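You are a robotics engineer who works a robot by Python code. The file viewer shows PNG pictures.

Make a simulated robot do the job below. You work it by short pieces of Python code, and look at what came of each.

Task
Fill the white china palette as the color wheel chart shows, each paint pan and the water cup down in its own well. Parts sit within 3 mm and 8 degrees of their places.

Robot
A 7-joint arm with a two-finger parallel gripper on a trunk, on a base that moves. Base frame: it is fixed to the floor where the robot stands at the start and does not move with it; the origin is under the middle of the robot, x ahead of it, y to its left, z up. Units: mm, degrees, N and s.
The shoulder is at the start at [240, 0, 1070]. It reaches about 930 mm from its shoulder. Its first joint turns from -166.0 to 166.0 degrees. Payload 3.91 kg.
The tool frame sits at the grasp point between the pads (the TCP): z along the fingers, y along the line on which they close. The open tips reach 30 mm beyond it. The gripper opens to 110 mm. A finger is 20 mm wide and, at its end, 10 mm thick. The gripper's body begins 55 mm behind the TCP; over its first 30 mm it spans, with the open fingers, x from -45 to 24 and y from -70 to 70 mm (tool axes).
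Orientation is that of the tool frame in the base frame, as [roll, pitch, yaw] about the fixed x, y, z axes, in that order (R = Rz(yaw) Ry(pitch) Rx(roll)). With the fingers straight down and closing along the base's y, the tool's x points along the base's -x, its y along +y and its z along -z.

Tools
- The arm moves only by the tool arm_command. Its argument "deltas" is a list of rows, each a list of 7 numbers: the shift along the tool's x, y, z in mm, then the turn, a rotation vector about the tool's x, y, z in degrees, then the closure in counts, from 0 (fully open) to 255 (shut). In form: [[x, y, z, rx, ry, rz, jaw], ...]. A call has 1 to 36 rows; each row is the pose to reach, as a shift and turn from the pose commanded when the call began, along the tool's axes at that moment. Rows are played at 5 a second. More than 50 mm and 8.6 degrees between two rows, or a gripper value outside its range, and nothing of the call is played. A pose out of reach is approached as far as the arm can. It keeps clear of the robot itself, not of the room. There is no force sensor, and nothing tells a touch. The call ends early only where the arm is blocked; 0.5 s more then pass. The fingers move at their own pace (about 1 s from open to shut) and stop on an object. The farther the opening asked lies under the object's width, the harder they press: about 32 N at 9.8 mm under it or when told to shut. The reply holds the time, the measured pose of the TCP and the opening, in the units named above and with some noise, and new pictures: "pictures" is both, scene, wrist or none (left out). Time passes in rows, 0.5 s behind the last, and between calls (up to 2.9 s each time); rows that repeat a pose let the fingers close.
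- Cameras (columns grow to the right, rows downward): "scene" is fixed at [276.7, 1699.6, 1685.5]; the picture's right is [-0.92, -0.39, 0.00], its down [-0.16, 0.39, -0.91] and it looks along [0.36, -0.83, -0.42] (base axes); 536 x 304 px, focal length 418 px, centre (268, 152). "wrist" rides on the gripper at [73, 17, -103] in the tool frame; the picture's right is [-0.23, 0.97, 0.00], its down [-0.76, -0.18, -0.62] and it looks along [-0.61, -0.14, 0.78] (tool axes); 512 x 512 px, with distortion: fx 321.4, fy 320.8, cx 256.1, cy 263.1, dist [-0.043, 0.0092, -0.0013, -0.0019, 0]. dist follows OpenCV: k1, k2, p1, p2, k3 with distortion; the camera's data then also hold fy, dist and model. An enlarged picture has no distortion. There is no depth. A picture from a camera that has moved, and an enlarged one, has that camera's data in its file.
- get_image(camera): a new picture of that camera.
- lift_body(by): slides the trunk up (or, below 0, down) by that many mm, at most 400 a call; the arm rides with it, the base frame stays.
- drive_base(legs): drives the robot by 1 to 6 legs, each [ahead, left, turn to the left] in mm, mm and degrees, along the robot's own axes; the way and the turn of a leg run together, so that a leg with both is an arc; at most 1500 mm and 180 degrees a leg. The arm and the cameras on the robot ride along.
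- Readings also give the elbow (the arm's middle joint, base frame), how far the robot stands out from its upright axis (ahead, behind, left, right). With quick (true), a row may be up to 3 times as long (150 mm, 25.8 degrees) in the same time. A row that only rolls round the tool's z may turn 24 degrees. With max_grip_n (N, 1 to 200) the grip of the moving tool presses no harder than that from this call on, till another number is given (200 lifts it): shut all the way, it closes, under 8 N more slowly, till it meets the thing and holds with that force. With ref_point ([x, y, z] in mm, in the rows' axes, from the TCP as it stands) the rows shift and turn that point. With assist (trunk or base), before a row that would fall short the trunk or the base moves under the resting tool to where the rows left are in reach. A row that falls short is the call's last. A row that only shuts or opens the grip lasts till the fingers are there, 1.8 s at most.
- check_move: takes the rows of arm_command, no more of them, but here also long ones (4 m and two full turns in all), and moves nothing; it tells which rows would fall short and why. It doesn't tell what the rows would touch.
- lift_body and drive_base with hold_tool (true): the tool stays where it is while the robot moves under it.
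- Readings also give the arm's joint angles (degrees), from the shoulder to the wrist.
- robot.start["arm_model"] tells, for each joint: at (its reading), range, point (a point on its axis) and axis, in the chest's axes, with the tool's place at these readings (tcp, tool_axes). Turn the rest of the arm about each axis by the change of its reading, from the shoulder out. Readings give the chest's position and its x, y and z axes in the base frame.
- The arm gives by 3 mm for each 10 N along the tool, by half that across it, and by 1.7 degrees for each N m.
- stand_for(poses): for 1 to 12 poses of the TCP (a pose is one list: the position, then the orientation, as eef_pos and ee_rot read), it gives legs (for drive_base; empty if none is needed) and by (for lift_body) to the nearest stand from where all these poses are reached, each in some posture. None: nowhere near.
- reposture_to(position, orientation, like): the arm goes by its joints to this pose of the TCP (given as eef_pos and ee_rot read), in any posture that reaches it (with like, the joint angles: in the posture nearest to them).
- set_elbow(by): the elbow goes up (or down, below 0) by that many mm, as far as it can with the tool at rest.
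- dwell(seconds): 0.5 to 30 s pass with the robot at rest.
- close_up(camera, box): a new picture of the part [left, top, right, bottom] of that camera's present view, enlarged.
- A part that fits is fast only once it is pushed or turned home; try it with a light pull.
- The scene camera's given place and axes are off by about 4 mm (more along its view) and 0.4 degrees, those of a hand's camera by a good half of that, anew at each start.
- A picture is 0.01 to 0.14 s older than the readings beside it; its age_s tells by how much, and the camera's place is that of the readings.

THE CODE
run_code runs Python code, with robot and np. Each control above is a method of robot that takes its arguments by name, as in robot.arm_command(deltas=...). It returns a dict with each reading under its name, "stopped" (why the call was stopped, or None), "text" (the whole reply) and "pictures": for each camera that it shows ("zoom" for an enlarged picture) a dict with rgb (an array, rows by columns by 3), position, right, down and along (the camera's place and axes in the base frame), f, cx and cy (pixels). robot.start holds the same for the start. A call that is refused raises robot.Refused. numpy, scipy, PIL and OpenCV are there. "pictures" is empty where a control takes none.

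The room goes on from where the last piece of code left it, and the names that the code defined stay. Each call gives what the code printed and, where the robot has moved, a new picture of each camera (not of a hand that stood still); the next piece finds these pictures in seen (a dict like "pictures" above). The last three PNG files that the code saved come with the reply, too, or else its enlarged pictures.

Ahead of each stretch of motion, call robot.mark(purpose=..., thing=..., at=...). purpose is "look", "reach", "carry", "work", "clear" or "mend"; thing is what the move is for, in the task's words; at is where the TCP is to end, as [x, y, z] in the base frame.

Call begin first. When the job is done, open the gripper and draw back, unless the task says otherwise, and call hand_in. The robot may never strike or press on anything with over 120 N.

Request:
begin()

```text
The code runs in /workdir/runs/start0.
time: 0.0
eef_pos: [605.2, -203.0, 1038.3]
ee_rot: [180.0, -0.1, 179.9]
opening: 110.3
joint angles: [85.5, 95.6, -66.4, 113.9, -74.7, 109.0, -147.9]
elbow: [300.9, -355.0, 1118.7]
trunk travel left (down, up): [-585.0, 98.0]
robot x, y, heading: [1.9, 0.6, -0.1]
stands out: [654.0, 340.0, 340.0, 420.0]
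chest position: [140.3, -0.4, 1070.2]
chest axes: [[1.0, 0.0, 0.0], [0.0, 1.0, 0.0], [0.0, 0.0, 1.0]]
at 0 s; pictures: scene, wrist
```

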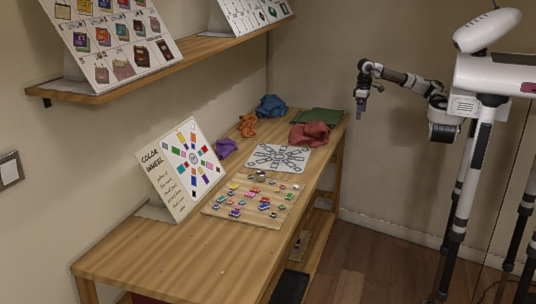

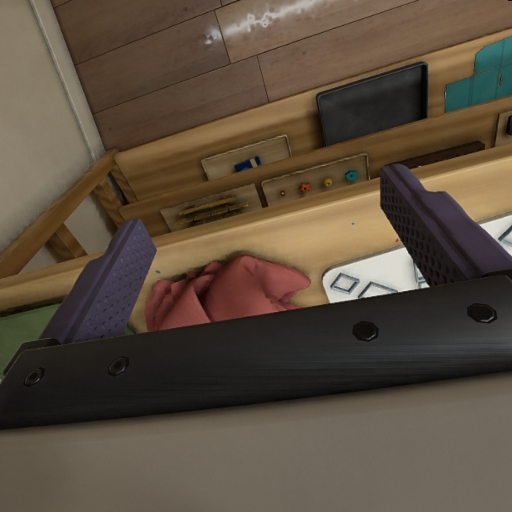

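```python
import json
from PIL import Image
s=robot.start
print({k:(v if k!='pictures' else None) for k,v in s.items()})
for c,p in s['pictures'].items():
    print(c,{k:v for k,v in p.items() if k!='rgb'})
z={}
for n,b in dict(chart=[130,110,235,230],pal=[235,130,325,190],board=[195,160,315,240]).items():
    r=robot.close_up(camera='scene',box=b)
    z[n]=r['pictures']['zoom']
    print(z[n]['rgb'].shape,{k:v for k,v in z[n].items() if k!='rgb'})
    Image.fromarray(z[n]['rgb']).save(n+'.png')
```

```text
{'stopped': None, 'text': 'time: 0.0\neef_pos: [605.2, -203.0, 1038.3]\nee_rot: [180.0, -0.1, 179.9]\nopening: 110.3\njoint angles: [85.5, 95.6, -66.4, 113.9, -74.7, 109.0, -147.9]\nelbow: [300.9, -355.0, 1118.7]\ntrunk travel left (down, up): [-585.0, 98.0]\nrobot x, y, heading: [1.9, 0.6, -0.1]\nstands out: [654.0, 340.0, 340.0, 420.0]\nchest position: [140.3, -0.4, 1070.2]\nchest axes: [[1.0, 0.0, 0.0], [0.0, 1.0, 0.0], [0.0, 0.0, 1.0]]', 'time': 0.0, 'eef_pos': [605.2, -203.0, 1038.3], 'ee_rot': [180.0, -0.1, 179.9], 'opening': 110.3, 'joint angles': [85.5, 95.6, -66.4, 113.9, -74.7, 109.0, -147.9], 'elbow': [300.9, -355.0, 1118.7], 'trunk travel left (down, up)': [-585.0, 98.0], 'robot x, y, heading': [1.9, 0.6, -0.1], 'stands out': [654.0, 340.0, 340.0, 420.0], 'chest position': [140.3, -0.4, 1070.2], 'chest axes': [[1.0, 0.0, 0.0], [0.0, 1.0, 0.0], [0.0, 0.0, 1.0]], 'pictures': None, 'arm_model': {'at': [85.5, 95.57, -66.4, 113.89, -74.66, 108.96, -147.87], 'range': [[-164.0, 164.0], [-66.0, 124.0], [-147.0, 147.0], [2.0, 147.0], [-164.0, 164.0], [-115.0, 115.0], [-172.0, 172.0]], 'point': [[100.0, 0.0, 100.0], [100.0, 0.0, 0.0], [108.4, -107.2, 10.5], [160.2, -353.3, 49.0], [268.0, -325.8, 95.3], [464.1, -202.6, 174.8], [464.1, -202.6, 104.8]], 'axis': [[0.0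, 0.0, -1.0], [-0.9969, -0.0785, 0.0], [0.0781, -0.9922, 0.0971], [-0.4061, 0.0572, 0.912], [0.8008, 0.503, 0.325], [-0.5319, 0.8468, 0.0], [0.0, 0.0, -1.0]], 'slides': [False, False, False, False, False, False, False], 'tcp': [464.1, -202.6, -30.2], 'tool_axes': [[-1.0, -0.0001, 0.0], [-0.0001, 1.0, 0.0], [0.0, 0.0, -1.0]]}}
scene {'position': array([ 276.7, 1699.6, 1685.5]), 'right': array([-0.92 , -0.392,  0.   ]), 'down': array([-0.1648,  0.3869, -0.9073]), 'along': array([ 0.3556, -0.8347, -0.4205]), 'f': 417.6, 'cx': 268.0, 'cy': 152.0, 'age_s': 0.079}
wrist {'position': array([ 530.2, -185.4, 1142.7]), 'right': array([2.268e-01, 9.740e-01, 1.000e-04]), 'down': array([ 0.7616, -0.1774,  0.6232]), 'along': array([ 0.607 , -0.1414, -0.7821]), 'f': 321.4, 'cx': 256.1, 'cy': 263.1, 'fy': 320.8, 'dist': array([-0.043 ,  0.0092, -0.0013, -0.0019,  0.    ]), 'model': 'radial', 'age_s': 0.041}
(304, 536, 3) {'position': array([ 276.7, 1699.6, 1685.5]), 'right': array([-0.92 , -0.392,  0.   ]), 'down': array([-0.1648,  0.3869, -0.9073]), 'along': array([ 0.3556, -0.8347, -0.4205]), 'f': 1058.0, 'cx': 484.6, 'cy': 106.4, 'age_s': 0.079}
(304, 536, 3) {'position': array([ 276.7, 1699.6, 1685.5]), 'right': array([-0.92 , -0.392,  0.   ]), 'down': array([-0.1648,  0.3869, -0.9073]), 'along': array([ 0.3556, -0.8347, -0.4205]), 'f': 2115.9, 'cx': 207.2, 'cy': 111.5, 'age_s': 0.079}
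(304, 536, 3) {'position': array([ 276.7, 1699.6, 1685.5]), 'right': array([-0.92 , -0.392,  0.   ]), 'down': array([-0.1648,  0.3869, -0.9073]), 'along': array([ 0.3556, -0.8347, -0.4205]), 'f': 1586.9, 'cx': 317.4, 'cy': -30.4, 'age_s': 0.079}
at 0 s; pictures: chart.png, pal.png, board.png
```

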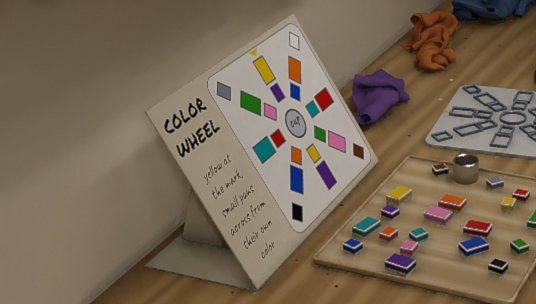

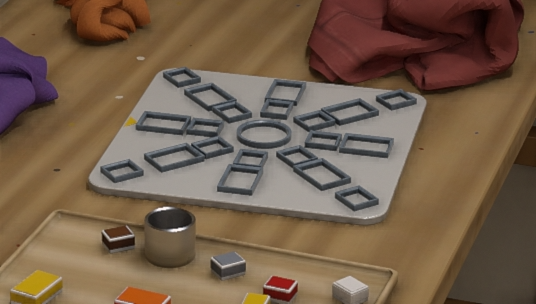

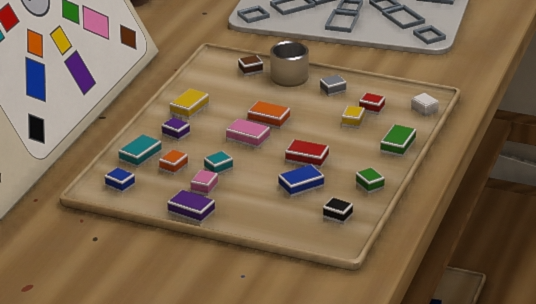

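```python
import cv2
def zoom(box,name=None,cam='scene',up=2):
    r=robot.close_up(camera=cam,box=box)
    p=r['pictures']['zoom']
    if name:
        im=cv2.resize(p['rgb'],None,fx=up,fy=up,interpolation=cv2.INTER_CUBIC)
        Image.fromarray(im).save(name+'.png')
    return p
z['c1']=zoom([150,113,240,164],'c1')
z['c2']=zoom([150,150,240,201],'c2')
z['c3']=zoom([130,140,220,230],'c3')
```

```text
at 0 s; pictures: c1.png, c2.png, c3.png
```

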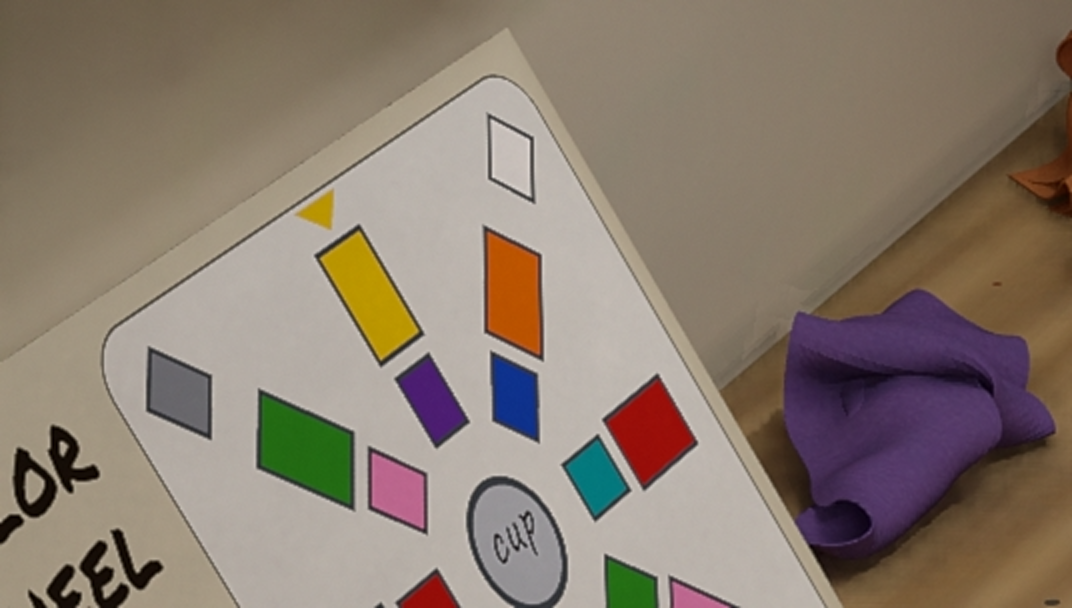

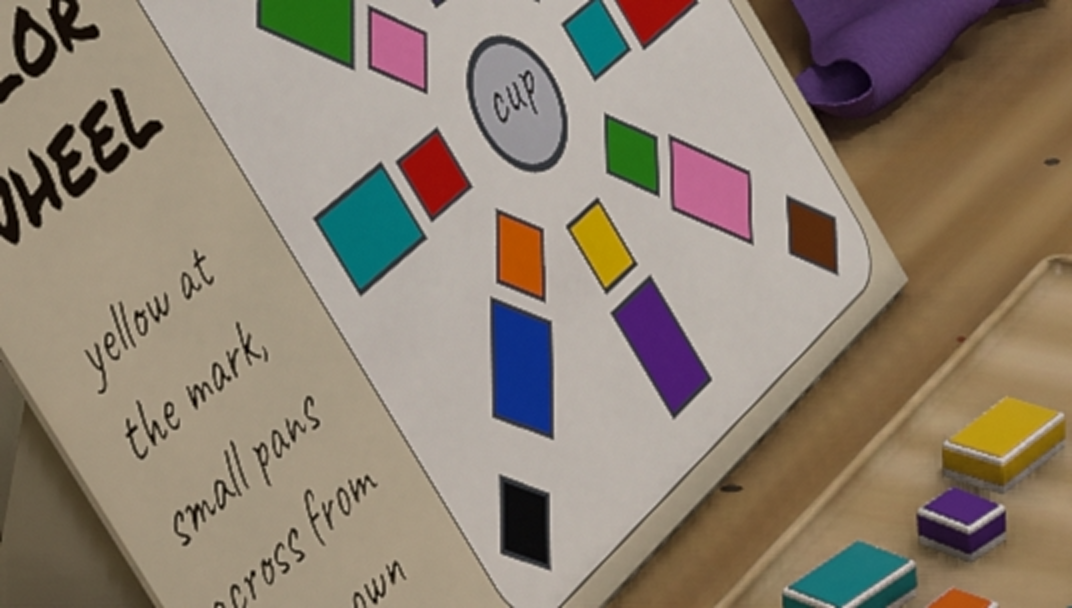

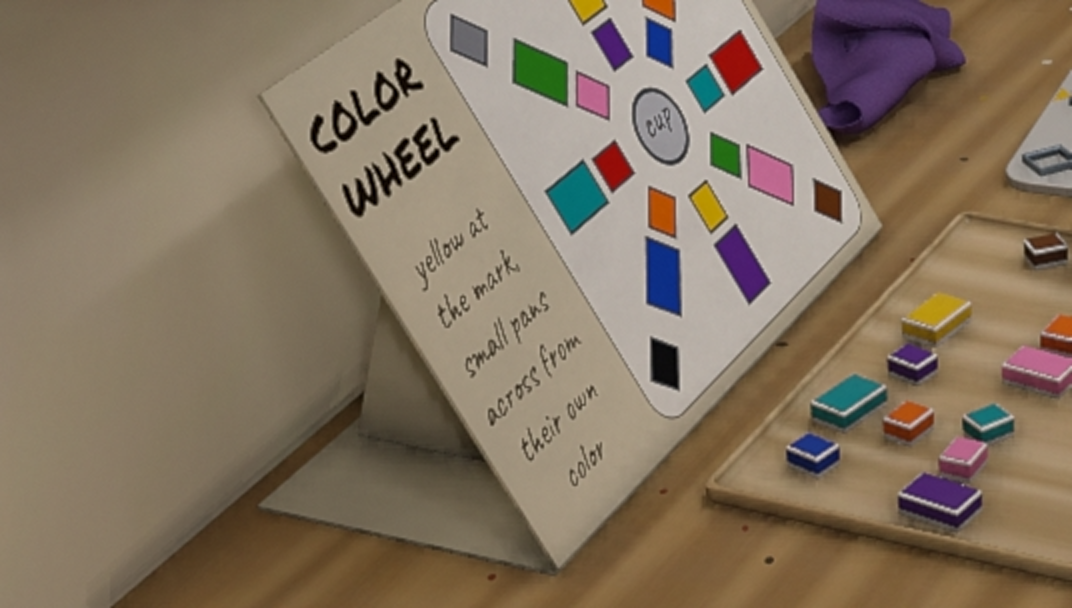

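```python
z['p1']=zoom([234,133,324,184],'p1',up=3)
z['b1']=zoom([196,166,286,217],'b1',up=3)
z['b2']=zoom([222,178,312,229],'b2',up=3)
```

```text
at 0 s; pictures: p1.png, b1.png, b2.png
```

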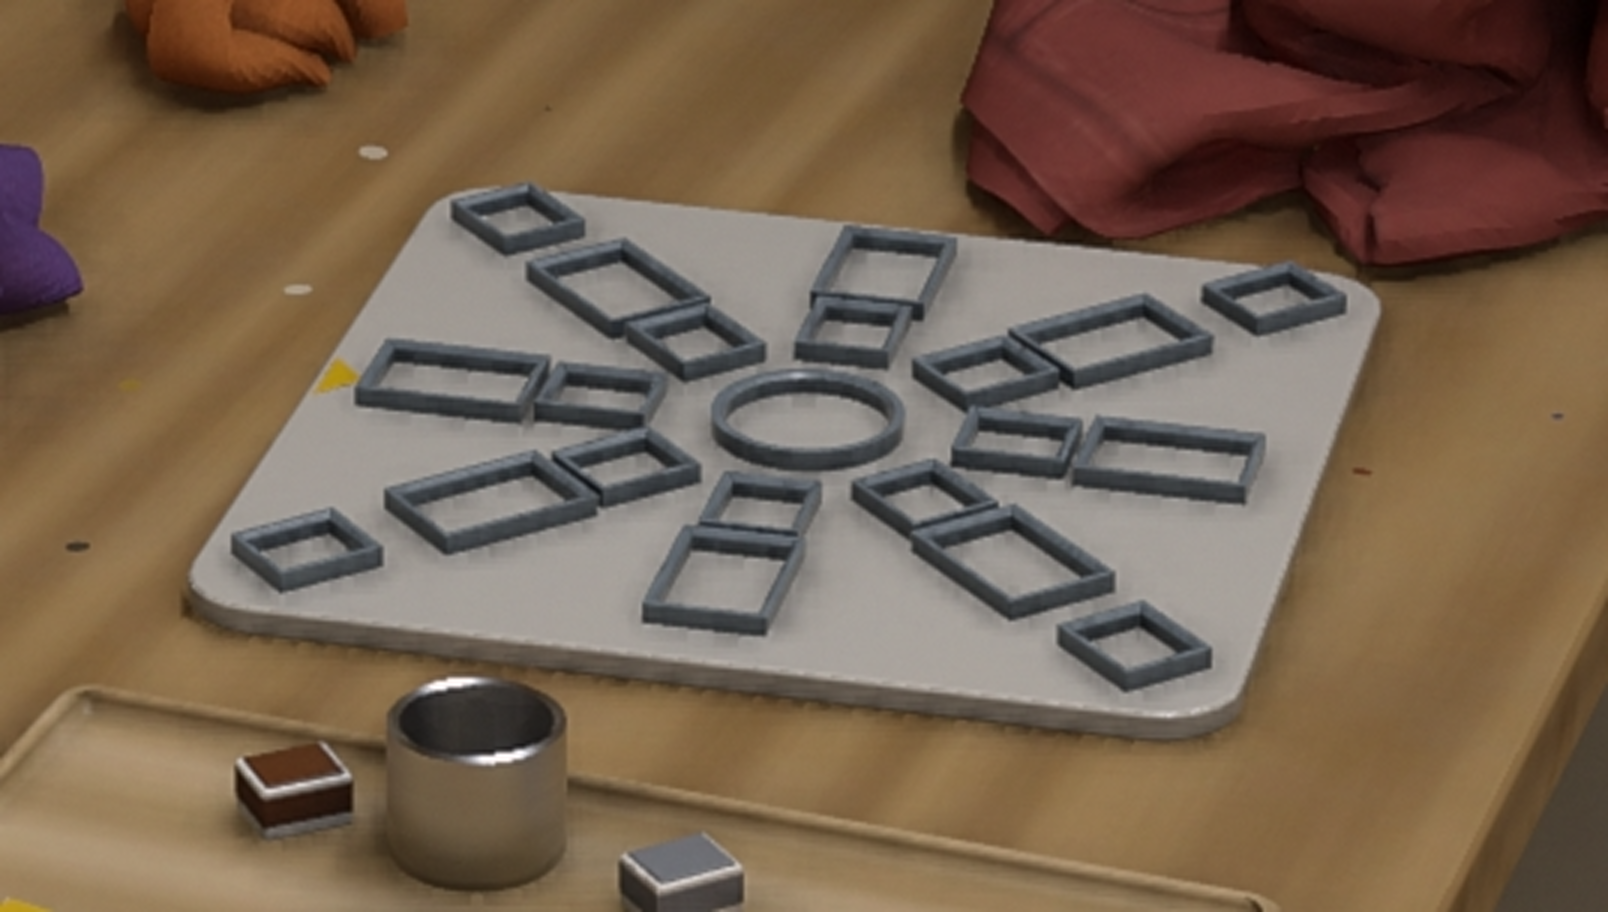

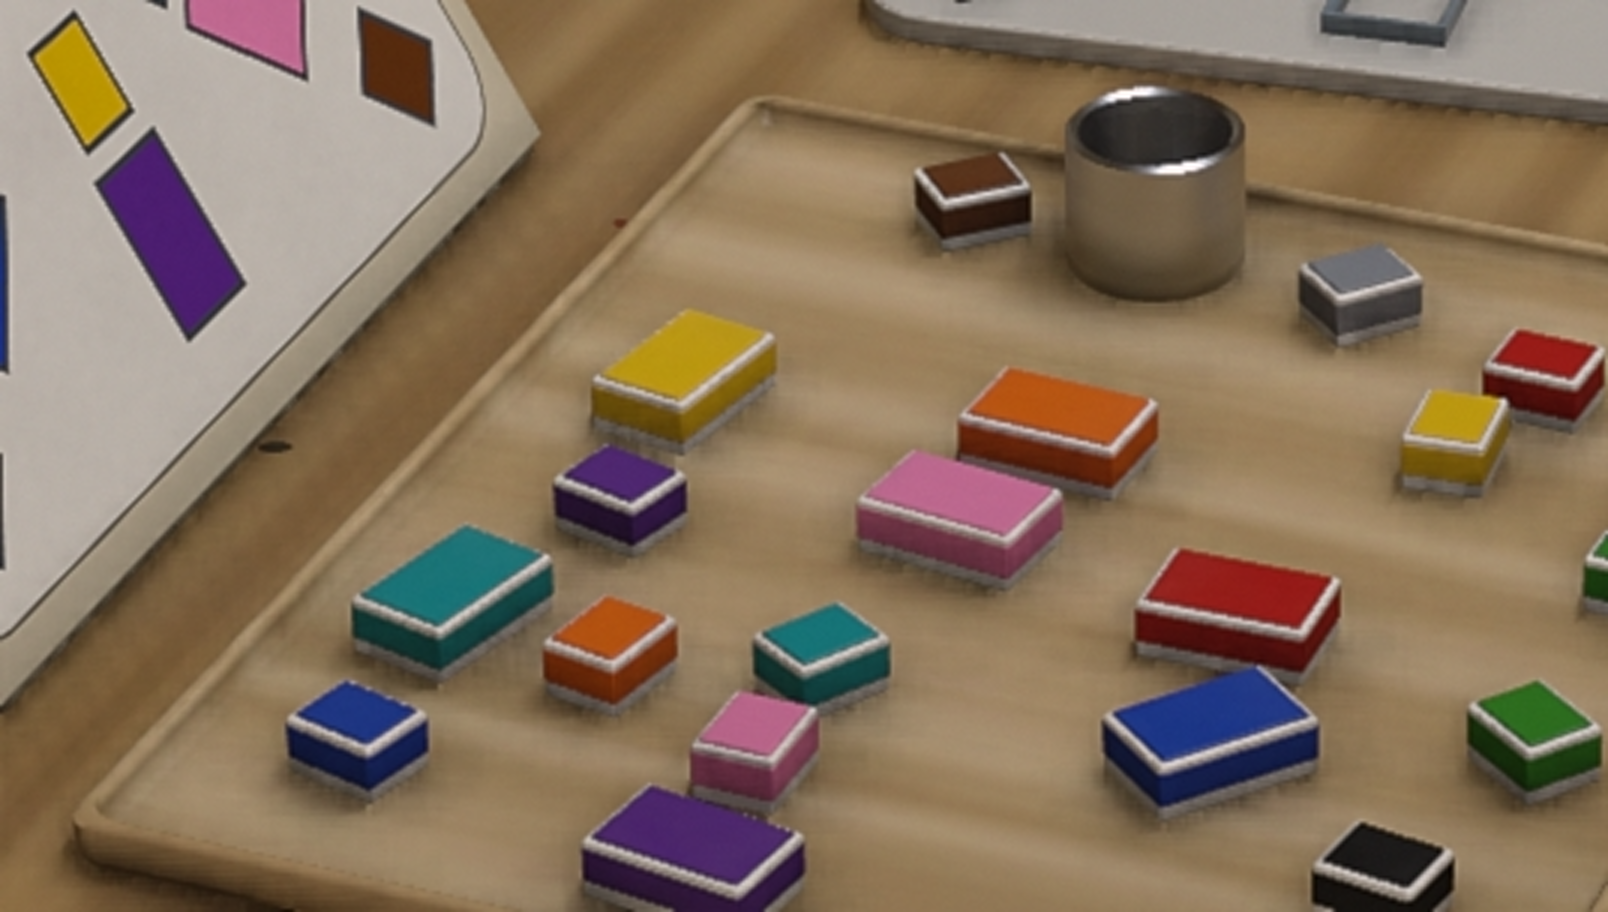

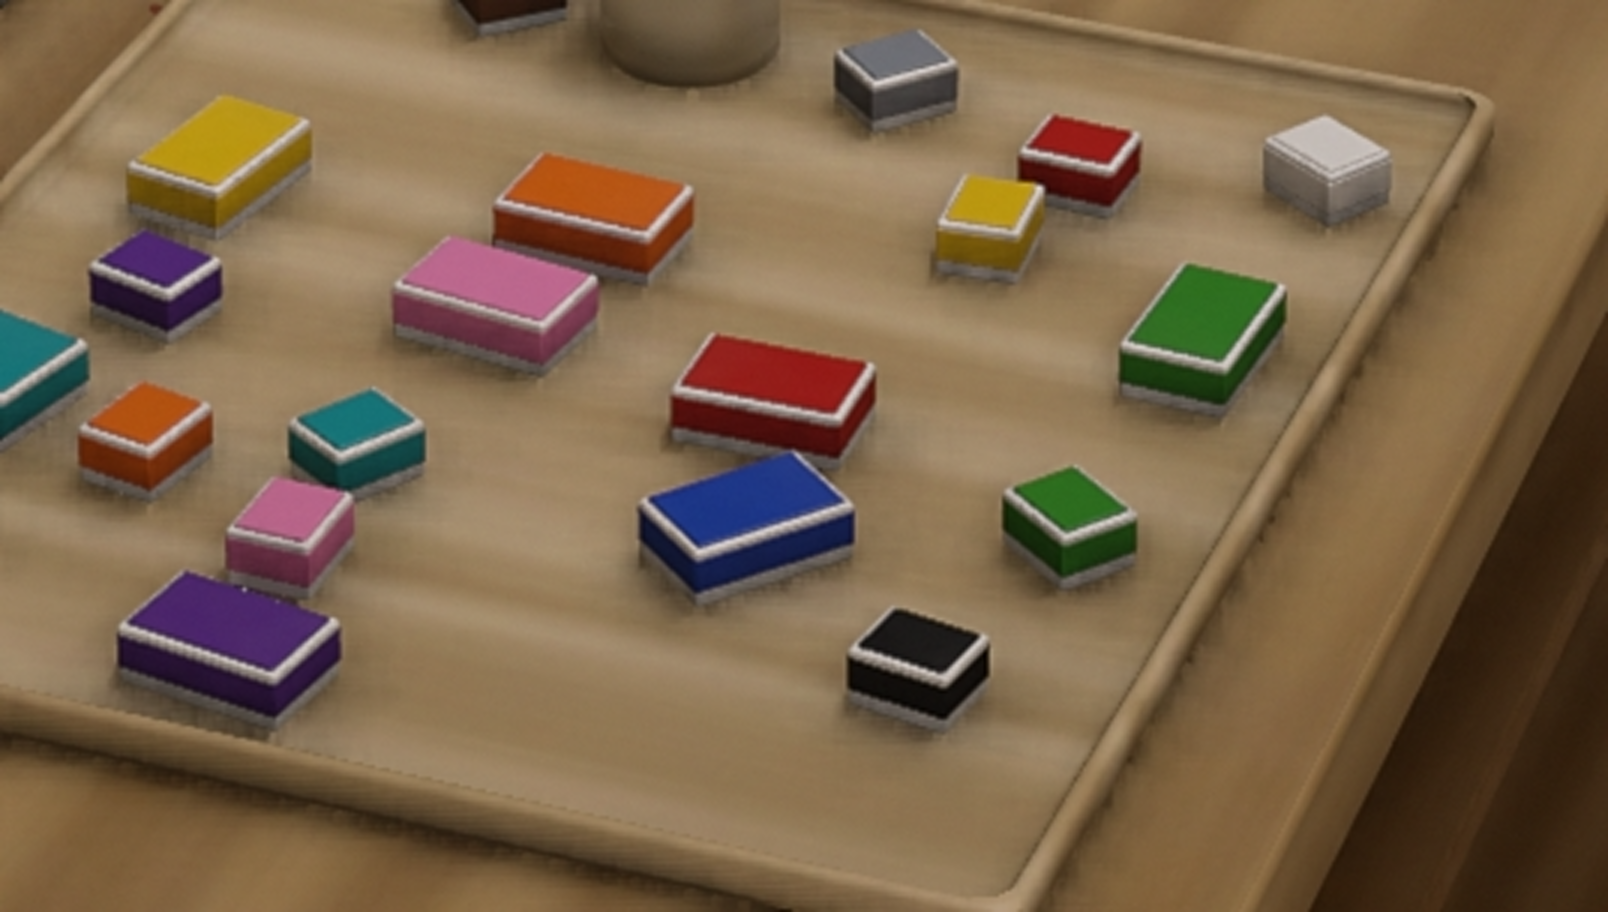

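```python
z['w1']=zoom([315,225,445,355],'w1',cam='wrist',up=2)
print({k:v for k,v in z['w1'].items() if k!='rgb'},z['w1']['rgb'].shape)
z['g1']=zoom([330,50,420,135],'g1',up=2)
z['all']=zoom([200,0,536,200],'all',up=3)
```

```text
{'position': array([ 530.2, -185.4, 1142.7]), 'right': array([2.268e-01, 9.740e-01, 1.000e-04]), 'down': array([ 0.7616, -0.1774,  0.6232]), 'along': array([ 0.607 , -0.1414, -0.7821]), 'f': 1228.2, 'cx': -225.9, 'cy': 149.7, 'age_s': 0.041} (512, 512, 3)
at 0 s; pictures: w1.png, g1.png, all.png
```

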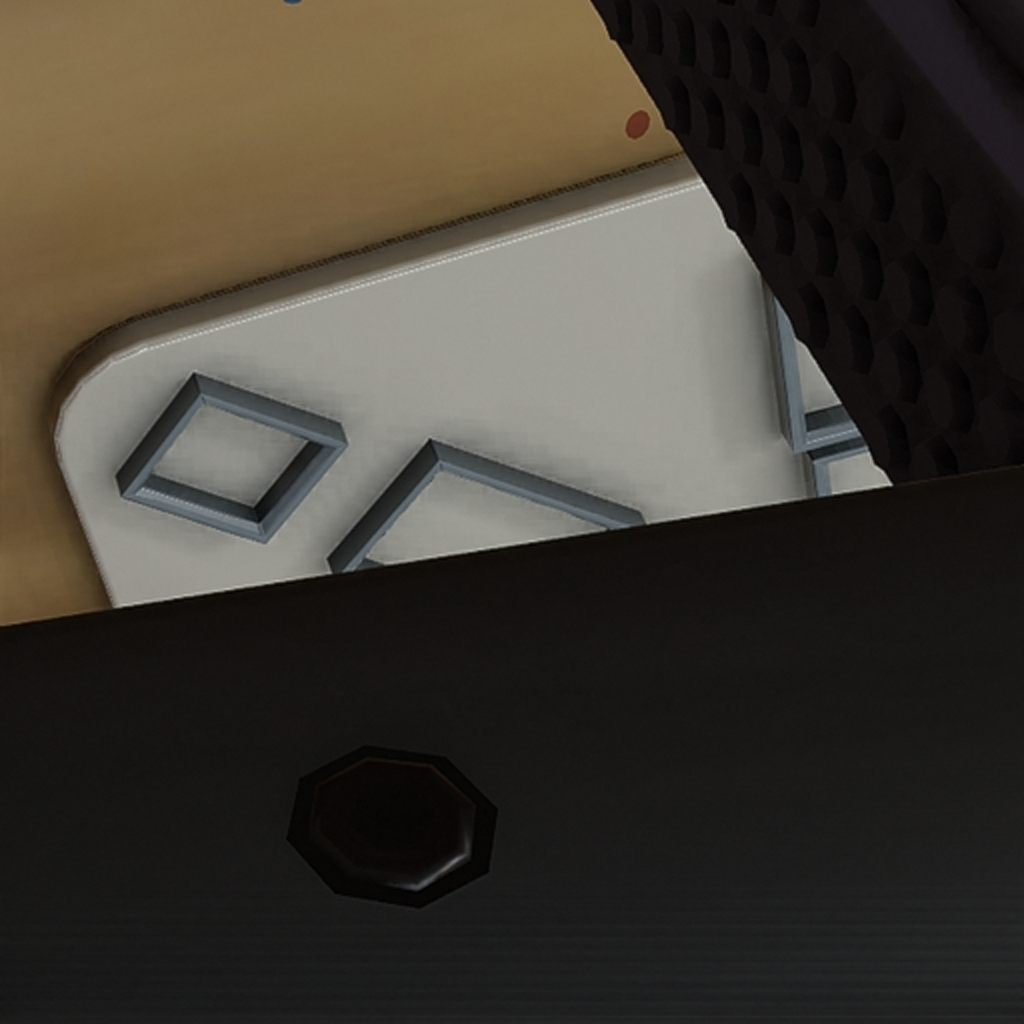

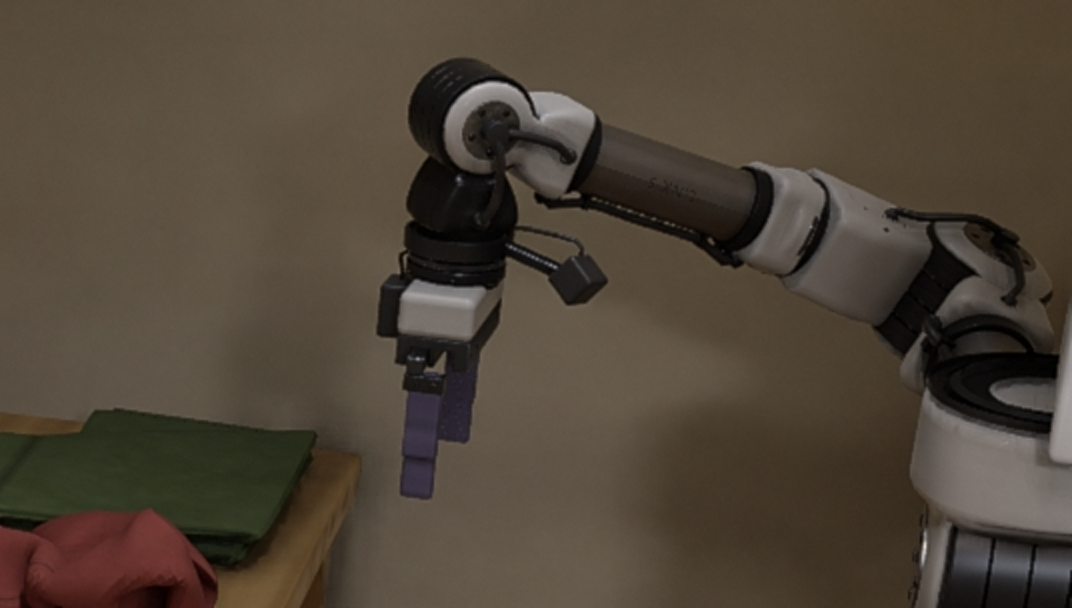

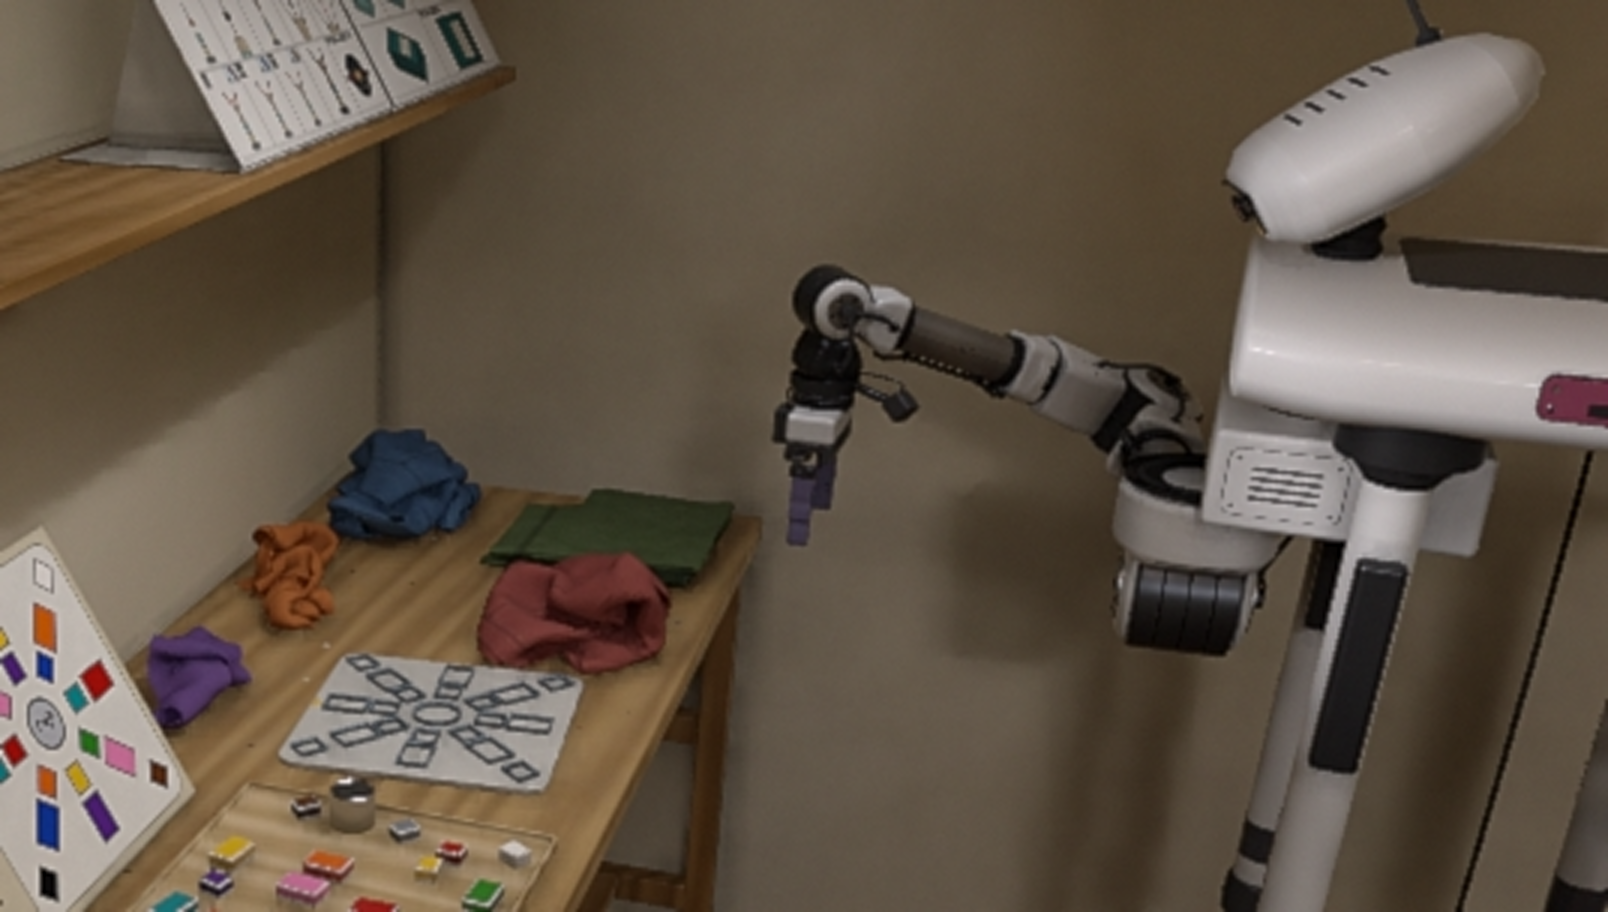

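```python
def ray(p,u,v):
    if 'dist' in p and p.get('dist') is not None:
        K=np.array([[p['f'],0,p['cx']],[0,p.get('fy',p['f']),p['cy']],[0,0,1]])
        x,y=cv2.undistortPoints(np.array([[[u,v]]],float),K,np.array(p['dist']))[0,0]
    else:
        x=(u-p['cx'])/p['f'];y=(v-p['cy'])/p['f']
    d=p['along']+x*p['right']+y*p['down']
    return np.array(p['position'],float),d/np.linalg.norm(d)
def tri(rs):
    A=np.zeros((3,3));b=np.zeros(3)
    for o,d in rs:
        M=np.eye(3)-np.outer(d,d);A+=M;b+=M@o
    X=np.linalg.solve(A,b)
    return X,[np.linalg.norm(np.cross(X-o,d)) for o,d in rs]
def onz(p,u,v,zz):
    o,d=ray(p,u,v);return o+d*(zz-o[2])/d[2]
np.set_printoptions(precision=1,suppress=True,linewidth=160)
for (a,b) in [((1361,471),(638,124)),((1557,416),(292,-3)),((1343,295),(200,398)),((1289,264),(123,493)),((1203,293),(264,538)),((1259,318),(346,441))]:
    print(tri([ray(z['p1'],a[0]/3,a[1]/3),ray(z['w1'],b[0]/2,b[1]/2)]))
```

```text
(array([802.6, -59.4, 799.8]), [np.float64(1.1242124428757834), np.float64(1.124212442875846)])
(array([ 764. , -115.2,  799.3]), [np.float64(0.9435856620570952), np.float64(0.9435856620569412)])
(array([ 834.1, -137.7,  814.1]), [np.float64(0.7656146668473869), np.float64(0.765614666847443)])
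(array([ 854.9, -152.9,  813.5]), [np.float64(0.9503693607366468), np.float64(0.9503693607365767)])
(array([ 872.6, -128.1,  812.3]), [np.float64(0.23497850956270483), np.float64(0.2349785095628555)])
(array([ 850.4, -112.9,  814.4]), [np.float64(1.001123083061066), np.float64(1.0011230830614009)])
at 0 s; pictures: none, as the robot has not moved
```

```python
def P(n,u,v,zz,up=3): return onz(z[n],u/up,v/up,zz)
print('ring',P('p1',808,412,813.5), P('p1',712,412,813.5),P('p1',904,412,813.5))
wl={'N':[(388,341),(551,356),(521,405),(357,390)],'NE':[(527,267),(622,241),(709,295),(612,321)],'E':[(846,228),(957,238),(921,303),(811,293)],
'SE':[(1009,331),(1146,295),(1211,336),(1074,372)],'S':[(1099,418),(1265,432),(1246,487),(1074,470)],'SW':[(912,535),(1015,505),(1114,570),(1011,602)],
'W':[(686,526),(806,538),(766,619),(643,605)],'NW':[(386,495),(535,452),(597,495),(447,538)],
'cNE':[(452,204),(530,183),(585,219),(507,240)],'cSE':[(1203,293),(1289,264),(1345,291),(1259,318)],'cSW':[(1058,630),(1142,602),(1211,647),(1127,675)],'cNW':[(232,540),(330,509),(382,545),(283,575)]}
for k,v in wl.items():
    q=np.array([P('p1',*a,813.5) for a in v]);print(k,q.mean(0),np.linalg.norm(q-np.roll(q,1,0),axis=1))
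pans0={'Lyellow':('b1',[(688,309),(777,335),(684,409),(593,380)]),'Lorange':('b1',[(1008,367),(1160,400),(1114,456),(959,420)]),
'Lpink':('b1',[(914,450),(1063,491),(1006,547),(857,502)]),'Lred':('b1',[(1180,548),(1341,580),(1301,640),(1135,604)]),
'Lblue':('b1',[(1259,666),(1320,719),(1163,775),(1103,719)]),'Lteal':('b1',[(467,525),(554,555),(440,636),(352,602)]),
'Lpurple':('b2',[(187,571),(342,620),(274,683),(118,630)]),'Lgreen':('b2',[(1186,262),(1287,285),(1222,371),(1119,346)]),
'Sbrown':('b1',[(1002,152),(1032,186),(945,206),(914,171)]),'Sgray':('b1',[(1383,245),(1422,280),(1340,302),(1299,267)]),
'Spurple':('b1',[(609,445),(688,472),(634,511),(554,483)]),'Sorange':('b1',[(608,596),(678,620),(614,668),(544,644)]),
'Steal':('b1',[(838,602),(890,640),(806,673),(753,635)]),'Spink':('b1',[(738,690),(819,706),(773,767),(691,750)]),
'Sblue':('b1',[(348,680),(429,712),(368,753),(287,721)]),'Sred':('b2',[(1054,113),(1142,133),(1107,173),(1018,153)]),
'Syellow':('b2',[(964,173),(1046,185),(1018,236),(936,224)]),'Swhite':('b2',[(1325,115),(1391,154),(1330,185),(1264,146)]),
'Sgreen':('b2',[(1074,464),(1137,512),(1066,543),(1003,495)]),'Sblack':('b2',[(896,605),(991,637),(944,686),(848,652)])}
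for k,(n,v) in pans0.items():
    q=np.array([P(n,*a,818) for a in v]);e=q-np.roll(q,1,0);print(k,q.mean(0),np.linalg.norm(e,axis=1),np.degrees(np.arctan2(e[:,1],e[:,0]))%180)
print('cup',P('b1',1155,260,803),P('b1',1066,260,803),P('b1',1245,260,803))
for zz in [830,835,840,845]:print(P('b1',1155,130,zz))
print('tray',P('b1',760,97,808),P('b1',75,820,808),P('b2',1490,97,808),P('b2',1010,905,808))
print('chart',P('c3',556,570,800,2),P('c3',881,228,800,2))
sc=robot.start['pictures']['scene']
print('table',[onz(sc,*a,800) for a in [(350,113),(258,300),(70,267),(268,106)]])
```

```text
ring [945.6  -9.8 813.5] [969.6   0.5 813.5] [921.6 -20.  813.5]
N [1044.5    5.   813.5] [32.8 46.4 32.6 46. ]
NE [1027.1  -69.   813.5] [43.9 32.5 44.5 32.5]
E [ 961.7 -108.5  813.5] [46.4 32.4 46.3 31.5]
SE [887.1 -90.2 813.5] [31.6 46.5 31.9 46. ]
S [846.5 -25.  813.5] [33.5 45.3 34.8 46.4]
SW [864.6  48.9 813.5] [45.8 33.2 45.3 33.3]
W [929.6  88.7 813.5] [47.4 32.3 48.2 32.6]
NW [1004.1   70.9  813.5] [30.7 47.4 31.2 47.1]
cNE [1072.3 -102.4  813.5] [30.2 27.1 30.4 26.8]
cSE [ 854.  -134.9  813.5] [22.2 32.6 23.4 31.5]
cSW [818.9  82.9 813.5] [29.8 27.6 30.  27.3]
cNW [1037.3  115.8  813.5] [24.9 31.2 25.8 30.8]
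Lyellow [1007.1  345.6  818. ] [39.3 25.3 40.  26.1] [ 82.9 173.3  84.  171.8]
Lorange [915.8 333.5 818. ] [26.9 39.1 27.7 39.8] [ 90.1 179.7  91.5 178.6]
Lpink [920.4 378.3 818. ] [26.2 39.4 27.5 39.8] [ 86.1 175.1  86.9 173.3]
Lred [845.4 391.5 818. ] [25.9 38.6 26.9 39.8] [91.1  2.2 93.6  0.8]
Lblue [830.1 441.8 818. ] [39.9 25.3 40.3 25.9] [ 55.7 144.7  56.5 144. ]
Lteal [1008.9  454.8  818. ] [39.9 24.6 40.9 25.4] [ 79.3 170.9  80.4 168.9]
Lpurple [911.3 527.7 818. ] [26.  39.  26.9 39.5] [ 83.7 174.1  84.8 172.8]
Lgreen [767.1 328.7 818. ] [40.6 24.7 41.  25. ] [ 88.8 178.5  89.2 177.6]
Sbrown [983.  238.3 818. ] [23.6 19.5 23.3 20. ] [ 48.1 137.2  49.3 137.9]
Sgray [876.7 245.4 818. ] [23.1 19.7 22.5 19.8] [ 51.5 140.7  51.8 142.5]
Spurple [995.3 400.7 818. ] [20.5 22.7 20.6 22.9] [ 80.1 170.4  80.8 170.2]
Sorange [966.2 460.8 818. ] [23.7 19.2 23.5 19. ] [ 81.5 171.2  81.  171.6]
Steal [922.5 444.7 818. ] [22.7 20.1 22.3 20.1] [ 60.7 150.7  60.7 151.8]
Spink [919.2 483.5 818. ] [25.5 19.1 25.7 19.2] [93.7  3.3 93.9  2.7]
Sblue [1000.3  513.   818. ] [20.1 23.  19.9 22.8] [ 78.9 168.8  78.3 169.1]
Sred [821.4 266.1 818. ] [21.1 22.6 20.9 22.6] [ 87.9 177.9  87.9 178.4]
Syellow [829.9 301.1 818. ] [24.6 19.8 24.5 19.6] [96.9  6.6 96.3  6.8]
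Swhite [766.8 246.5 818. ] [21.3 23.5 21.1 23.3] [ 67.3 150.7  66.8 151.2]
Sgreen [766.2 413.9 818. ] [20.2 23.4 19.9 23.2] [ 61.7 146.9  61.2 147.4]
Sblack [775.1 477.5 818. ] [20.6 23.3 21.  23.6] [ 83.3 171.5  84.2 170.5]
cup [936.2 233.8 803. ] [956.3 242.3 803. ] [915.9 225.1 803. ]
[942.9 218.1 830. ]
[939.  226.8 835. ]
[935.1 235.5 840. ]
[931.3 244.1 845. ]
tray [1059.8  203.   808. ] [1043.9  559.1  808. ] [745.  190.1 808. ] [728.4 543.1 808. ]
chart [1081.9  652.6  800. ] [1108.4  232.2  800. ]
table [array([ 778.7, -800. ,  800. ]), array([657.6, 878.4, 800. ]), array([1262.7,  983.3,  800. ]), array([1309.1, -723.9,  800. ])]
at 0 s; pictures: none, as the robot has not moved
```

```python
from scipy.spatial.transform import Rotation as Rot
from scipy.optimize import least_squares
AM=robot.start['arm_model']
def fk(q,full=False):
    R=np.eye(3);t=np.zeros(3);pts=[]
    for i in range(7):
        a=np.array(AM['axis'][i]);a=a/np.linalg.norm(a);p=np.array(AM['point'][i])
        pts.append(R@p+t)
        Ri=Rot.from_rotvec(a*np.radians(q[i]-AM['at'][i])).as_matrix()
        t=t+R@(p-Ri@p);R=R@Ri
    out=(R@np.array(AM['tcp'])+t,R@np.array(AM['tool_axes']).T)
    return out+(np.array(pts),) if full else out
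def Rdown(yaw): return Rot.from_euler('xyz',[180,0,yaw],degrees=True).as_matrix()
rng=np.array(AM['range'])
def ik(p,R,q0,w=0.02):
    def f(q):
        a,B=fk(q);return np.r_[a-p,np.degrees(Rot.from_matrix(B@R.T).as_rotvec())*5,w*(q-q0)]
    r=least_squares(f,np.clip(q0,rng[:,0]+.1,rng[:,1]-.1),bounds=(rng[:,0],rng[:,1]))
    return r.x,np.linalg.norm(r.fun[:6])
q0=np.array(AM['at'])
for base in [(240,170),(240,220)]:
  ch=np.array([140+base[0],base[1],1070])
  for p in [(1072,-102),(854,-135),(819,83),(1037,116),(1000,513),(766,246),(775,477),(936,234)]:
    q,e=ik(np.array([*p,840])-ch,Rdown(120),q0);print(base,p,q,round(e,2),fk(q,True)[2][3]+ch)
for i in range(4):
    r=robot.get_image(camera='wrist');p=r['pictures']['wrist'];print(r.get('eef_pos'),r.get('ee_rot'),p['position'],np.round(p['along']*1000,1))
print(r['text'])
# shelf height: back end on the wall plane
def onplane(p,u,v,p0,n):
    o,d=ray(p,u,v);return o+d*((p0-o)@n)/(d@n)
n=np.array([1,0.027,0]);pw=np.array([1275,983,0])
b=onplane(sc,26,88,pw,n);print('shelf back',b,'front',onz(sc,97,97,b[2]),onz(sc,296,15,b[2]))
print(robot.stand_for(poses=[[1072,-102,840,180,0,135],[1000,513,840,180,0,170],[766,246,840,180,0,150],[854,-135,840,180,0,135],[1009,455,900,180,0,80]])['text'])
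```

```text
(240, 170) (1072, -102) [  55.8   84.3  -84.7   62.6  -97.5   92.  -113.7] 0.01 [ 710.3 -107.  1037.2]
(240, 170) (854, -135) [  92.8   79.8  -86.2  107.4  -98.6   96.6 -106.3] 0.01 [ 497.7 -186.1 1008.7]
(240, 170) (819, 83) [ 81.3  76.2 -88.5 133.2 -99.1 100.5 -69.1] 0.01 [ 567.9 -170.5  985. ]
(240, 170) (1037, 116) [ 50.2  81.1 -84.6  89.7 -99.   95.3 -81.3] 0.01 [ 734.9  -81.2 1017.5]
(240, 170) (1000, 513) [  2.5  82.9 -84.1  72.2 -98.6  93.4 -50.9] 0.01 [ 838.8  189.5 1028.8]
(240, 170) (766, 246) [  57.1   72.7  -89.3  142.7 -100.1  104.1  -35.7] 0.02 [696.4 -99.5 963.3]
(240, 170) (775, 477) [  13.1   74.7  -84.8  118.9 -101.1  101.8  -16. ] 0.02 [827.  125.3 978.1]
(240, 170) (936, 234) [ 47.9  77.6 -85.3 112.  -99.9  98.9 -57.1] 0.01 [742.4 -67.6 995.4]
(240, 220) (1072, -102) [  55.3   85.   -84.9   53.7  -97.    91.2 -121.9] 0.01 [ 713.3  -55.  1042. ]
(240, 220) (854, -135) [  93.5   80.7  -85.8  100.1  -98.5   95.7 -114.1] 0.0 [ 493.5 -137.1 1014.2]
(240, 220) (819, 83) [ 87.4  77.  -88.3 130.3 -98.9  99.7 -78. ] 0.01 [ 531.1 -129.   989.8]
(240, 220) (1037, 116) [ 54.4  81.4 -84.7  87.9 -98.8  94.9 -87.2] 0.01 [ 716.2  -49.3 1019.4]
(240, 220) (1000, 513) [ 10.3  81.9 -84.   79.9 -99.   94.4 -51.2] 0.01 [ 837.4  190.5 1022.9]
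(240, 220) (766, 246) [ 67.6  73.5 -90.  144.2 -99.8 103.3 -44.5] 0.02 [644.  -85.8 967.8]
(240, 220) (775, 477) [  21.6   73.6  -85.6  125.6 -101.1  103.   -18. ] 0.02 [814.7 125.1 970.9]
(240, 220) (936, 234) [ 54.5  77.7 -85.5 112.9 -99.7  98.8 -62.9] 0.01 [713.  -46.6 995.9]
None None [ 530.2 -185.4 1142.7] [ 607.  -141.4 -782.1]
None None [ 530.2 -185.4 1142.7] [ 607.  -141.4 -782.1]
None None [ 530.2 -185.4 1142.7] [ 607.  -141.4 -782.1]
None None [ 530.2 -185.4 1142.7] [ 607.  -141.4 -782.1]
taken
shelf back [1275.3  971.  1378. ] front [1047.   958.8 1378. ] [1147.8 -773.3 1378. ]
legs: [[300.0, 75.0, 0.0]]
by: 0.0
at 0 s; pictures: scene, wrist
```

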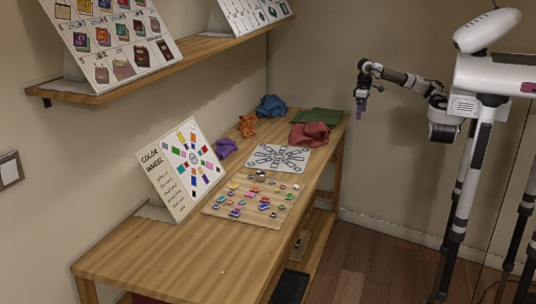

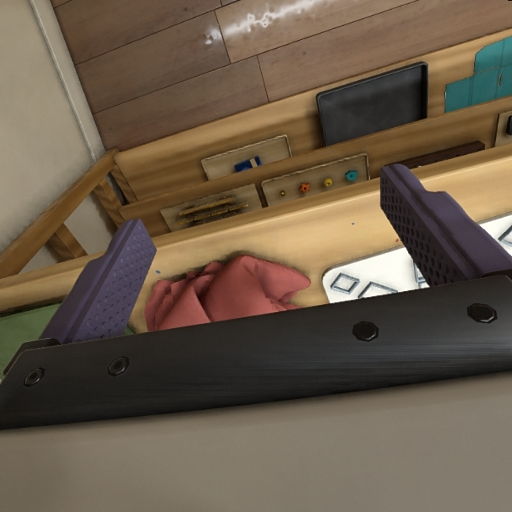

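```python
def zavg(box,cam='scene',n=4):
    ps=[robot.close_up(camera=cam,box=box)['pictures']['zoom'] for i in range(n)]
    p=dict(ps[0]);p['rgb']=np.mean([q['rgb'].astype(np.float32) for q in ps],0).round().astype(np.uint8);p['cam']=cam;return p
S0={k:zavg(b) for k,b in dict(p1=[234,133,324,184],b1=[196,166,286,217],b2=[222,178,312,229]).items()}
W0=[zavg([315,225,445,355],'wrist',2),zavg([40,190,200,350],'wrist',2),zavg([352,140,512,300],'wrist',2)]
robot.mark(purpose='reach',thing='water cup',at=[830,-53,1038])
r=robot.drive_base(legs=[[225,150,0]]);print(r['text'])
Image.fromarray(np.zeros((8,8,3),np.uint8)).save('blank.png')
```

```text
time: 2.2
eef_pos: [827.4, -50.6, 1039.0]
ee_rot: [180.0, 0.0, -179.8]
opening: 110.3
joint angles: [85.5, 95.6, -66.4, 113.9, -74.7, 109.0, -147.9]
elbow: [522.0, -200.8, 1119.0]
trunk travel left (down, up): [-585.0, 98.0]
robot x, y, heading: [225.0, 145.4, -0.1]
stands out: [654.0, 340.0, 340.0, 420.0]
chest position: [363.5, 149.5, 1070.8]
chest axes: [[1.0, 0.0038, -0.0002], [-0.0038, 1.0, -0.0003], [0.0002, 0.0003, 1.0]]
at 2 s; pictures: scene, wrist, blank.png
```

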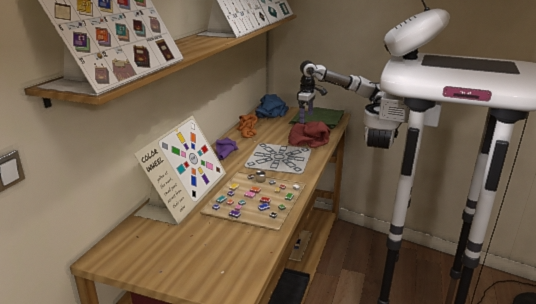

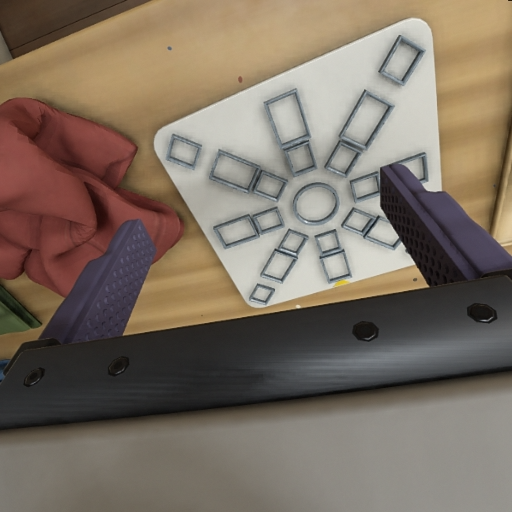

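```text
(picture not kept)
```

```python
np.set_printoptions(precision=2,suppress=True,linewidth=160)
def camR(p):
    M=np.array([p['right'],p['down'],p['along']]).T
    U,_,Vt=np.linalg.svd(M);return U@Vt
def state(r):
    d={k:r[k] for k in ['time','eef_pos','ee_rot','opening','joint angles','chest position','chest axes','elbow'] if k in r}
    t,R=fk(np.array(r['joint angles']));C=np.array(r['chest axes']).T
    d['fk']=C@t+np.array(r['chest position']);d['fkR']=C@R
    return d
LOG=[]
def rep(r,p=None):
    s=state(r)
    if p is None: p=robot.get_image(camera='wrist')['pictures']['wrist']
    s['cpos']=np.array(p['position']);s['cR']=camR(p)
    R=Rot.from_euler('xyz',r['ee_rot'],degrees=True).as_matrix()
    print('eef',r['eef_pos'],r['ee_rot'],'fk',s['fk'],Rot.from_matrix(s['fkR']).as_euler('xyz',degrees=True),'open',r['opening'],'stopped',r['stopped'])
    print(' cam in eef',R.T@(s['cpos']-r['eef_pos']),Rot.from_matrix(R.T@s['cR']).as_euler('xyz',degrees=True),' cam in fk',s['fkR'].T@(s['cpos']-s['fk']),Rot.from_matrix(s['fkR'].T@s['cR']).as_euler('xyz',degrees=True))
    LOG.append(s);return s
s0=rep(robot.start,robot.start['pictures']['wrist']);s1=rep(r,seen['wrist'])
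print(seen['wrist']['position'],robot.get_image(camera='wrist')['pictures']['wrist']['position'])
def save(p,name,up=2):
    im=p['rgb'] if isinstance(p,dict) else p
    Image.fromarray(cv2.resize(im,None,fx=up,fy=up,interpolation=cv2.INTER_CUBIC)).save(name+'.png')
W1=[zavg(b,'wrist',2) for b in ([145,10,445,310],[150,110,290,250],[240,70,380,210],[300,20,440,160],[200,180,340,320],[300,140,440,280])]
save(W1[0],'a',2);save(W1[2],'b',2);save(W1[3],'c',2)
```

```text
eef [605.2, -203.0, 1038.3] [180.0, -0.1, 179.9] fk [ 604.33 -203.16 1040.11] [-179.91   -0.01 -179.97] open 110.3 stopped None
 cam in eef [  75.21   17.47 -104.27] [-38.65   0.03 103.01]  cam in fk [  74.14   17.65 -102.6 ] [-38.54   0.09 103.14]
eef [827.4, -50.6, 1039.0] [180.0, 0.0, -179.8] fk [ 828.29  -51.51 1040.68] [-179.9    -0.02 -179.75] open 110.3 stopped None
 cam in eef [  72.94   17.85 -102.  ] [-38.54  -0.05 103.13]  cam in fk [  73.85   18.65 -100.33] [-38.54   0.06 103.18]
[ 754.4  -33.  1141. ] [ 754.4  -33.  1141. ]
at 2 s; pictures: a.png, b.png, c.png
```

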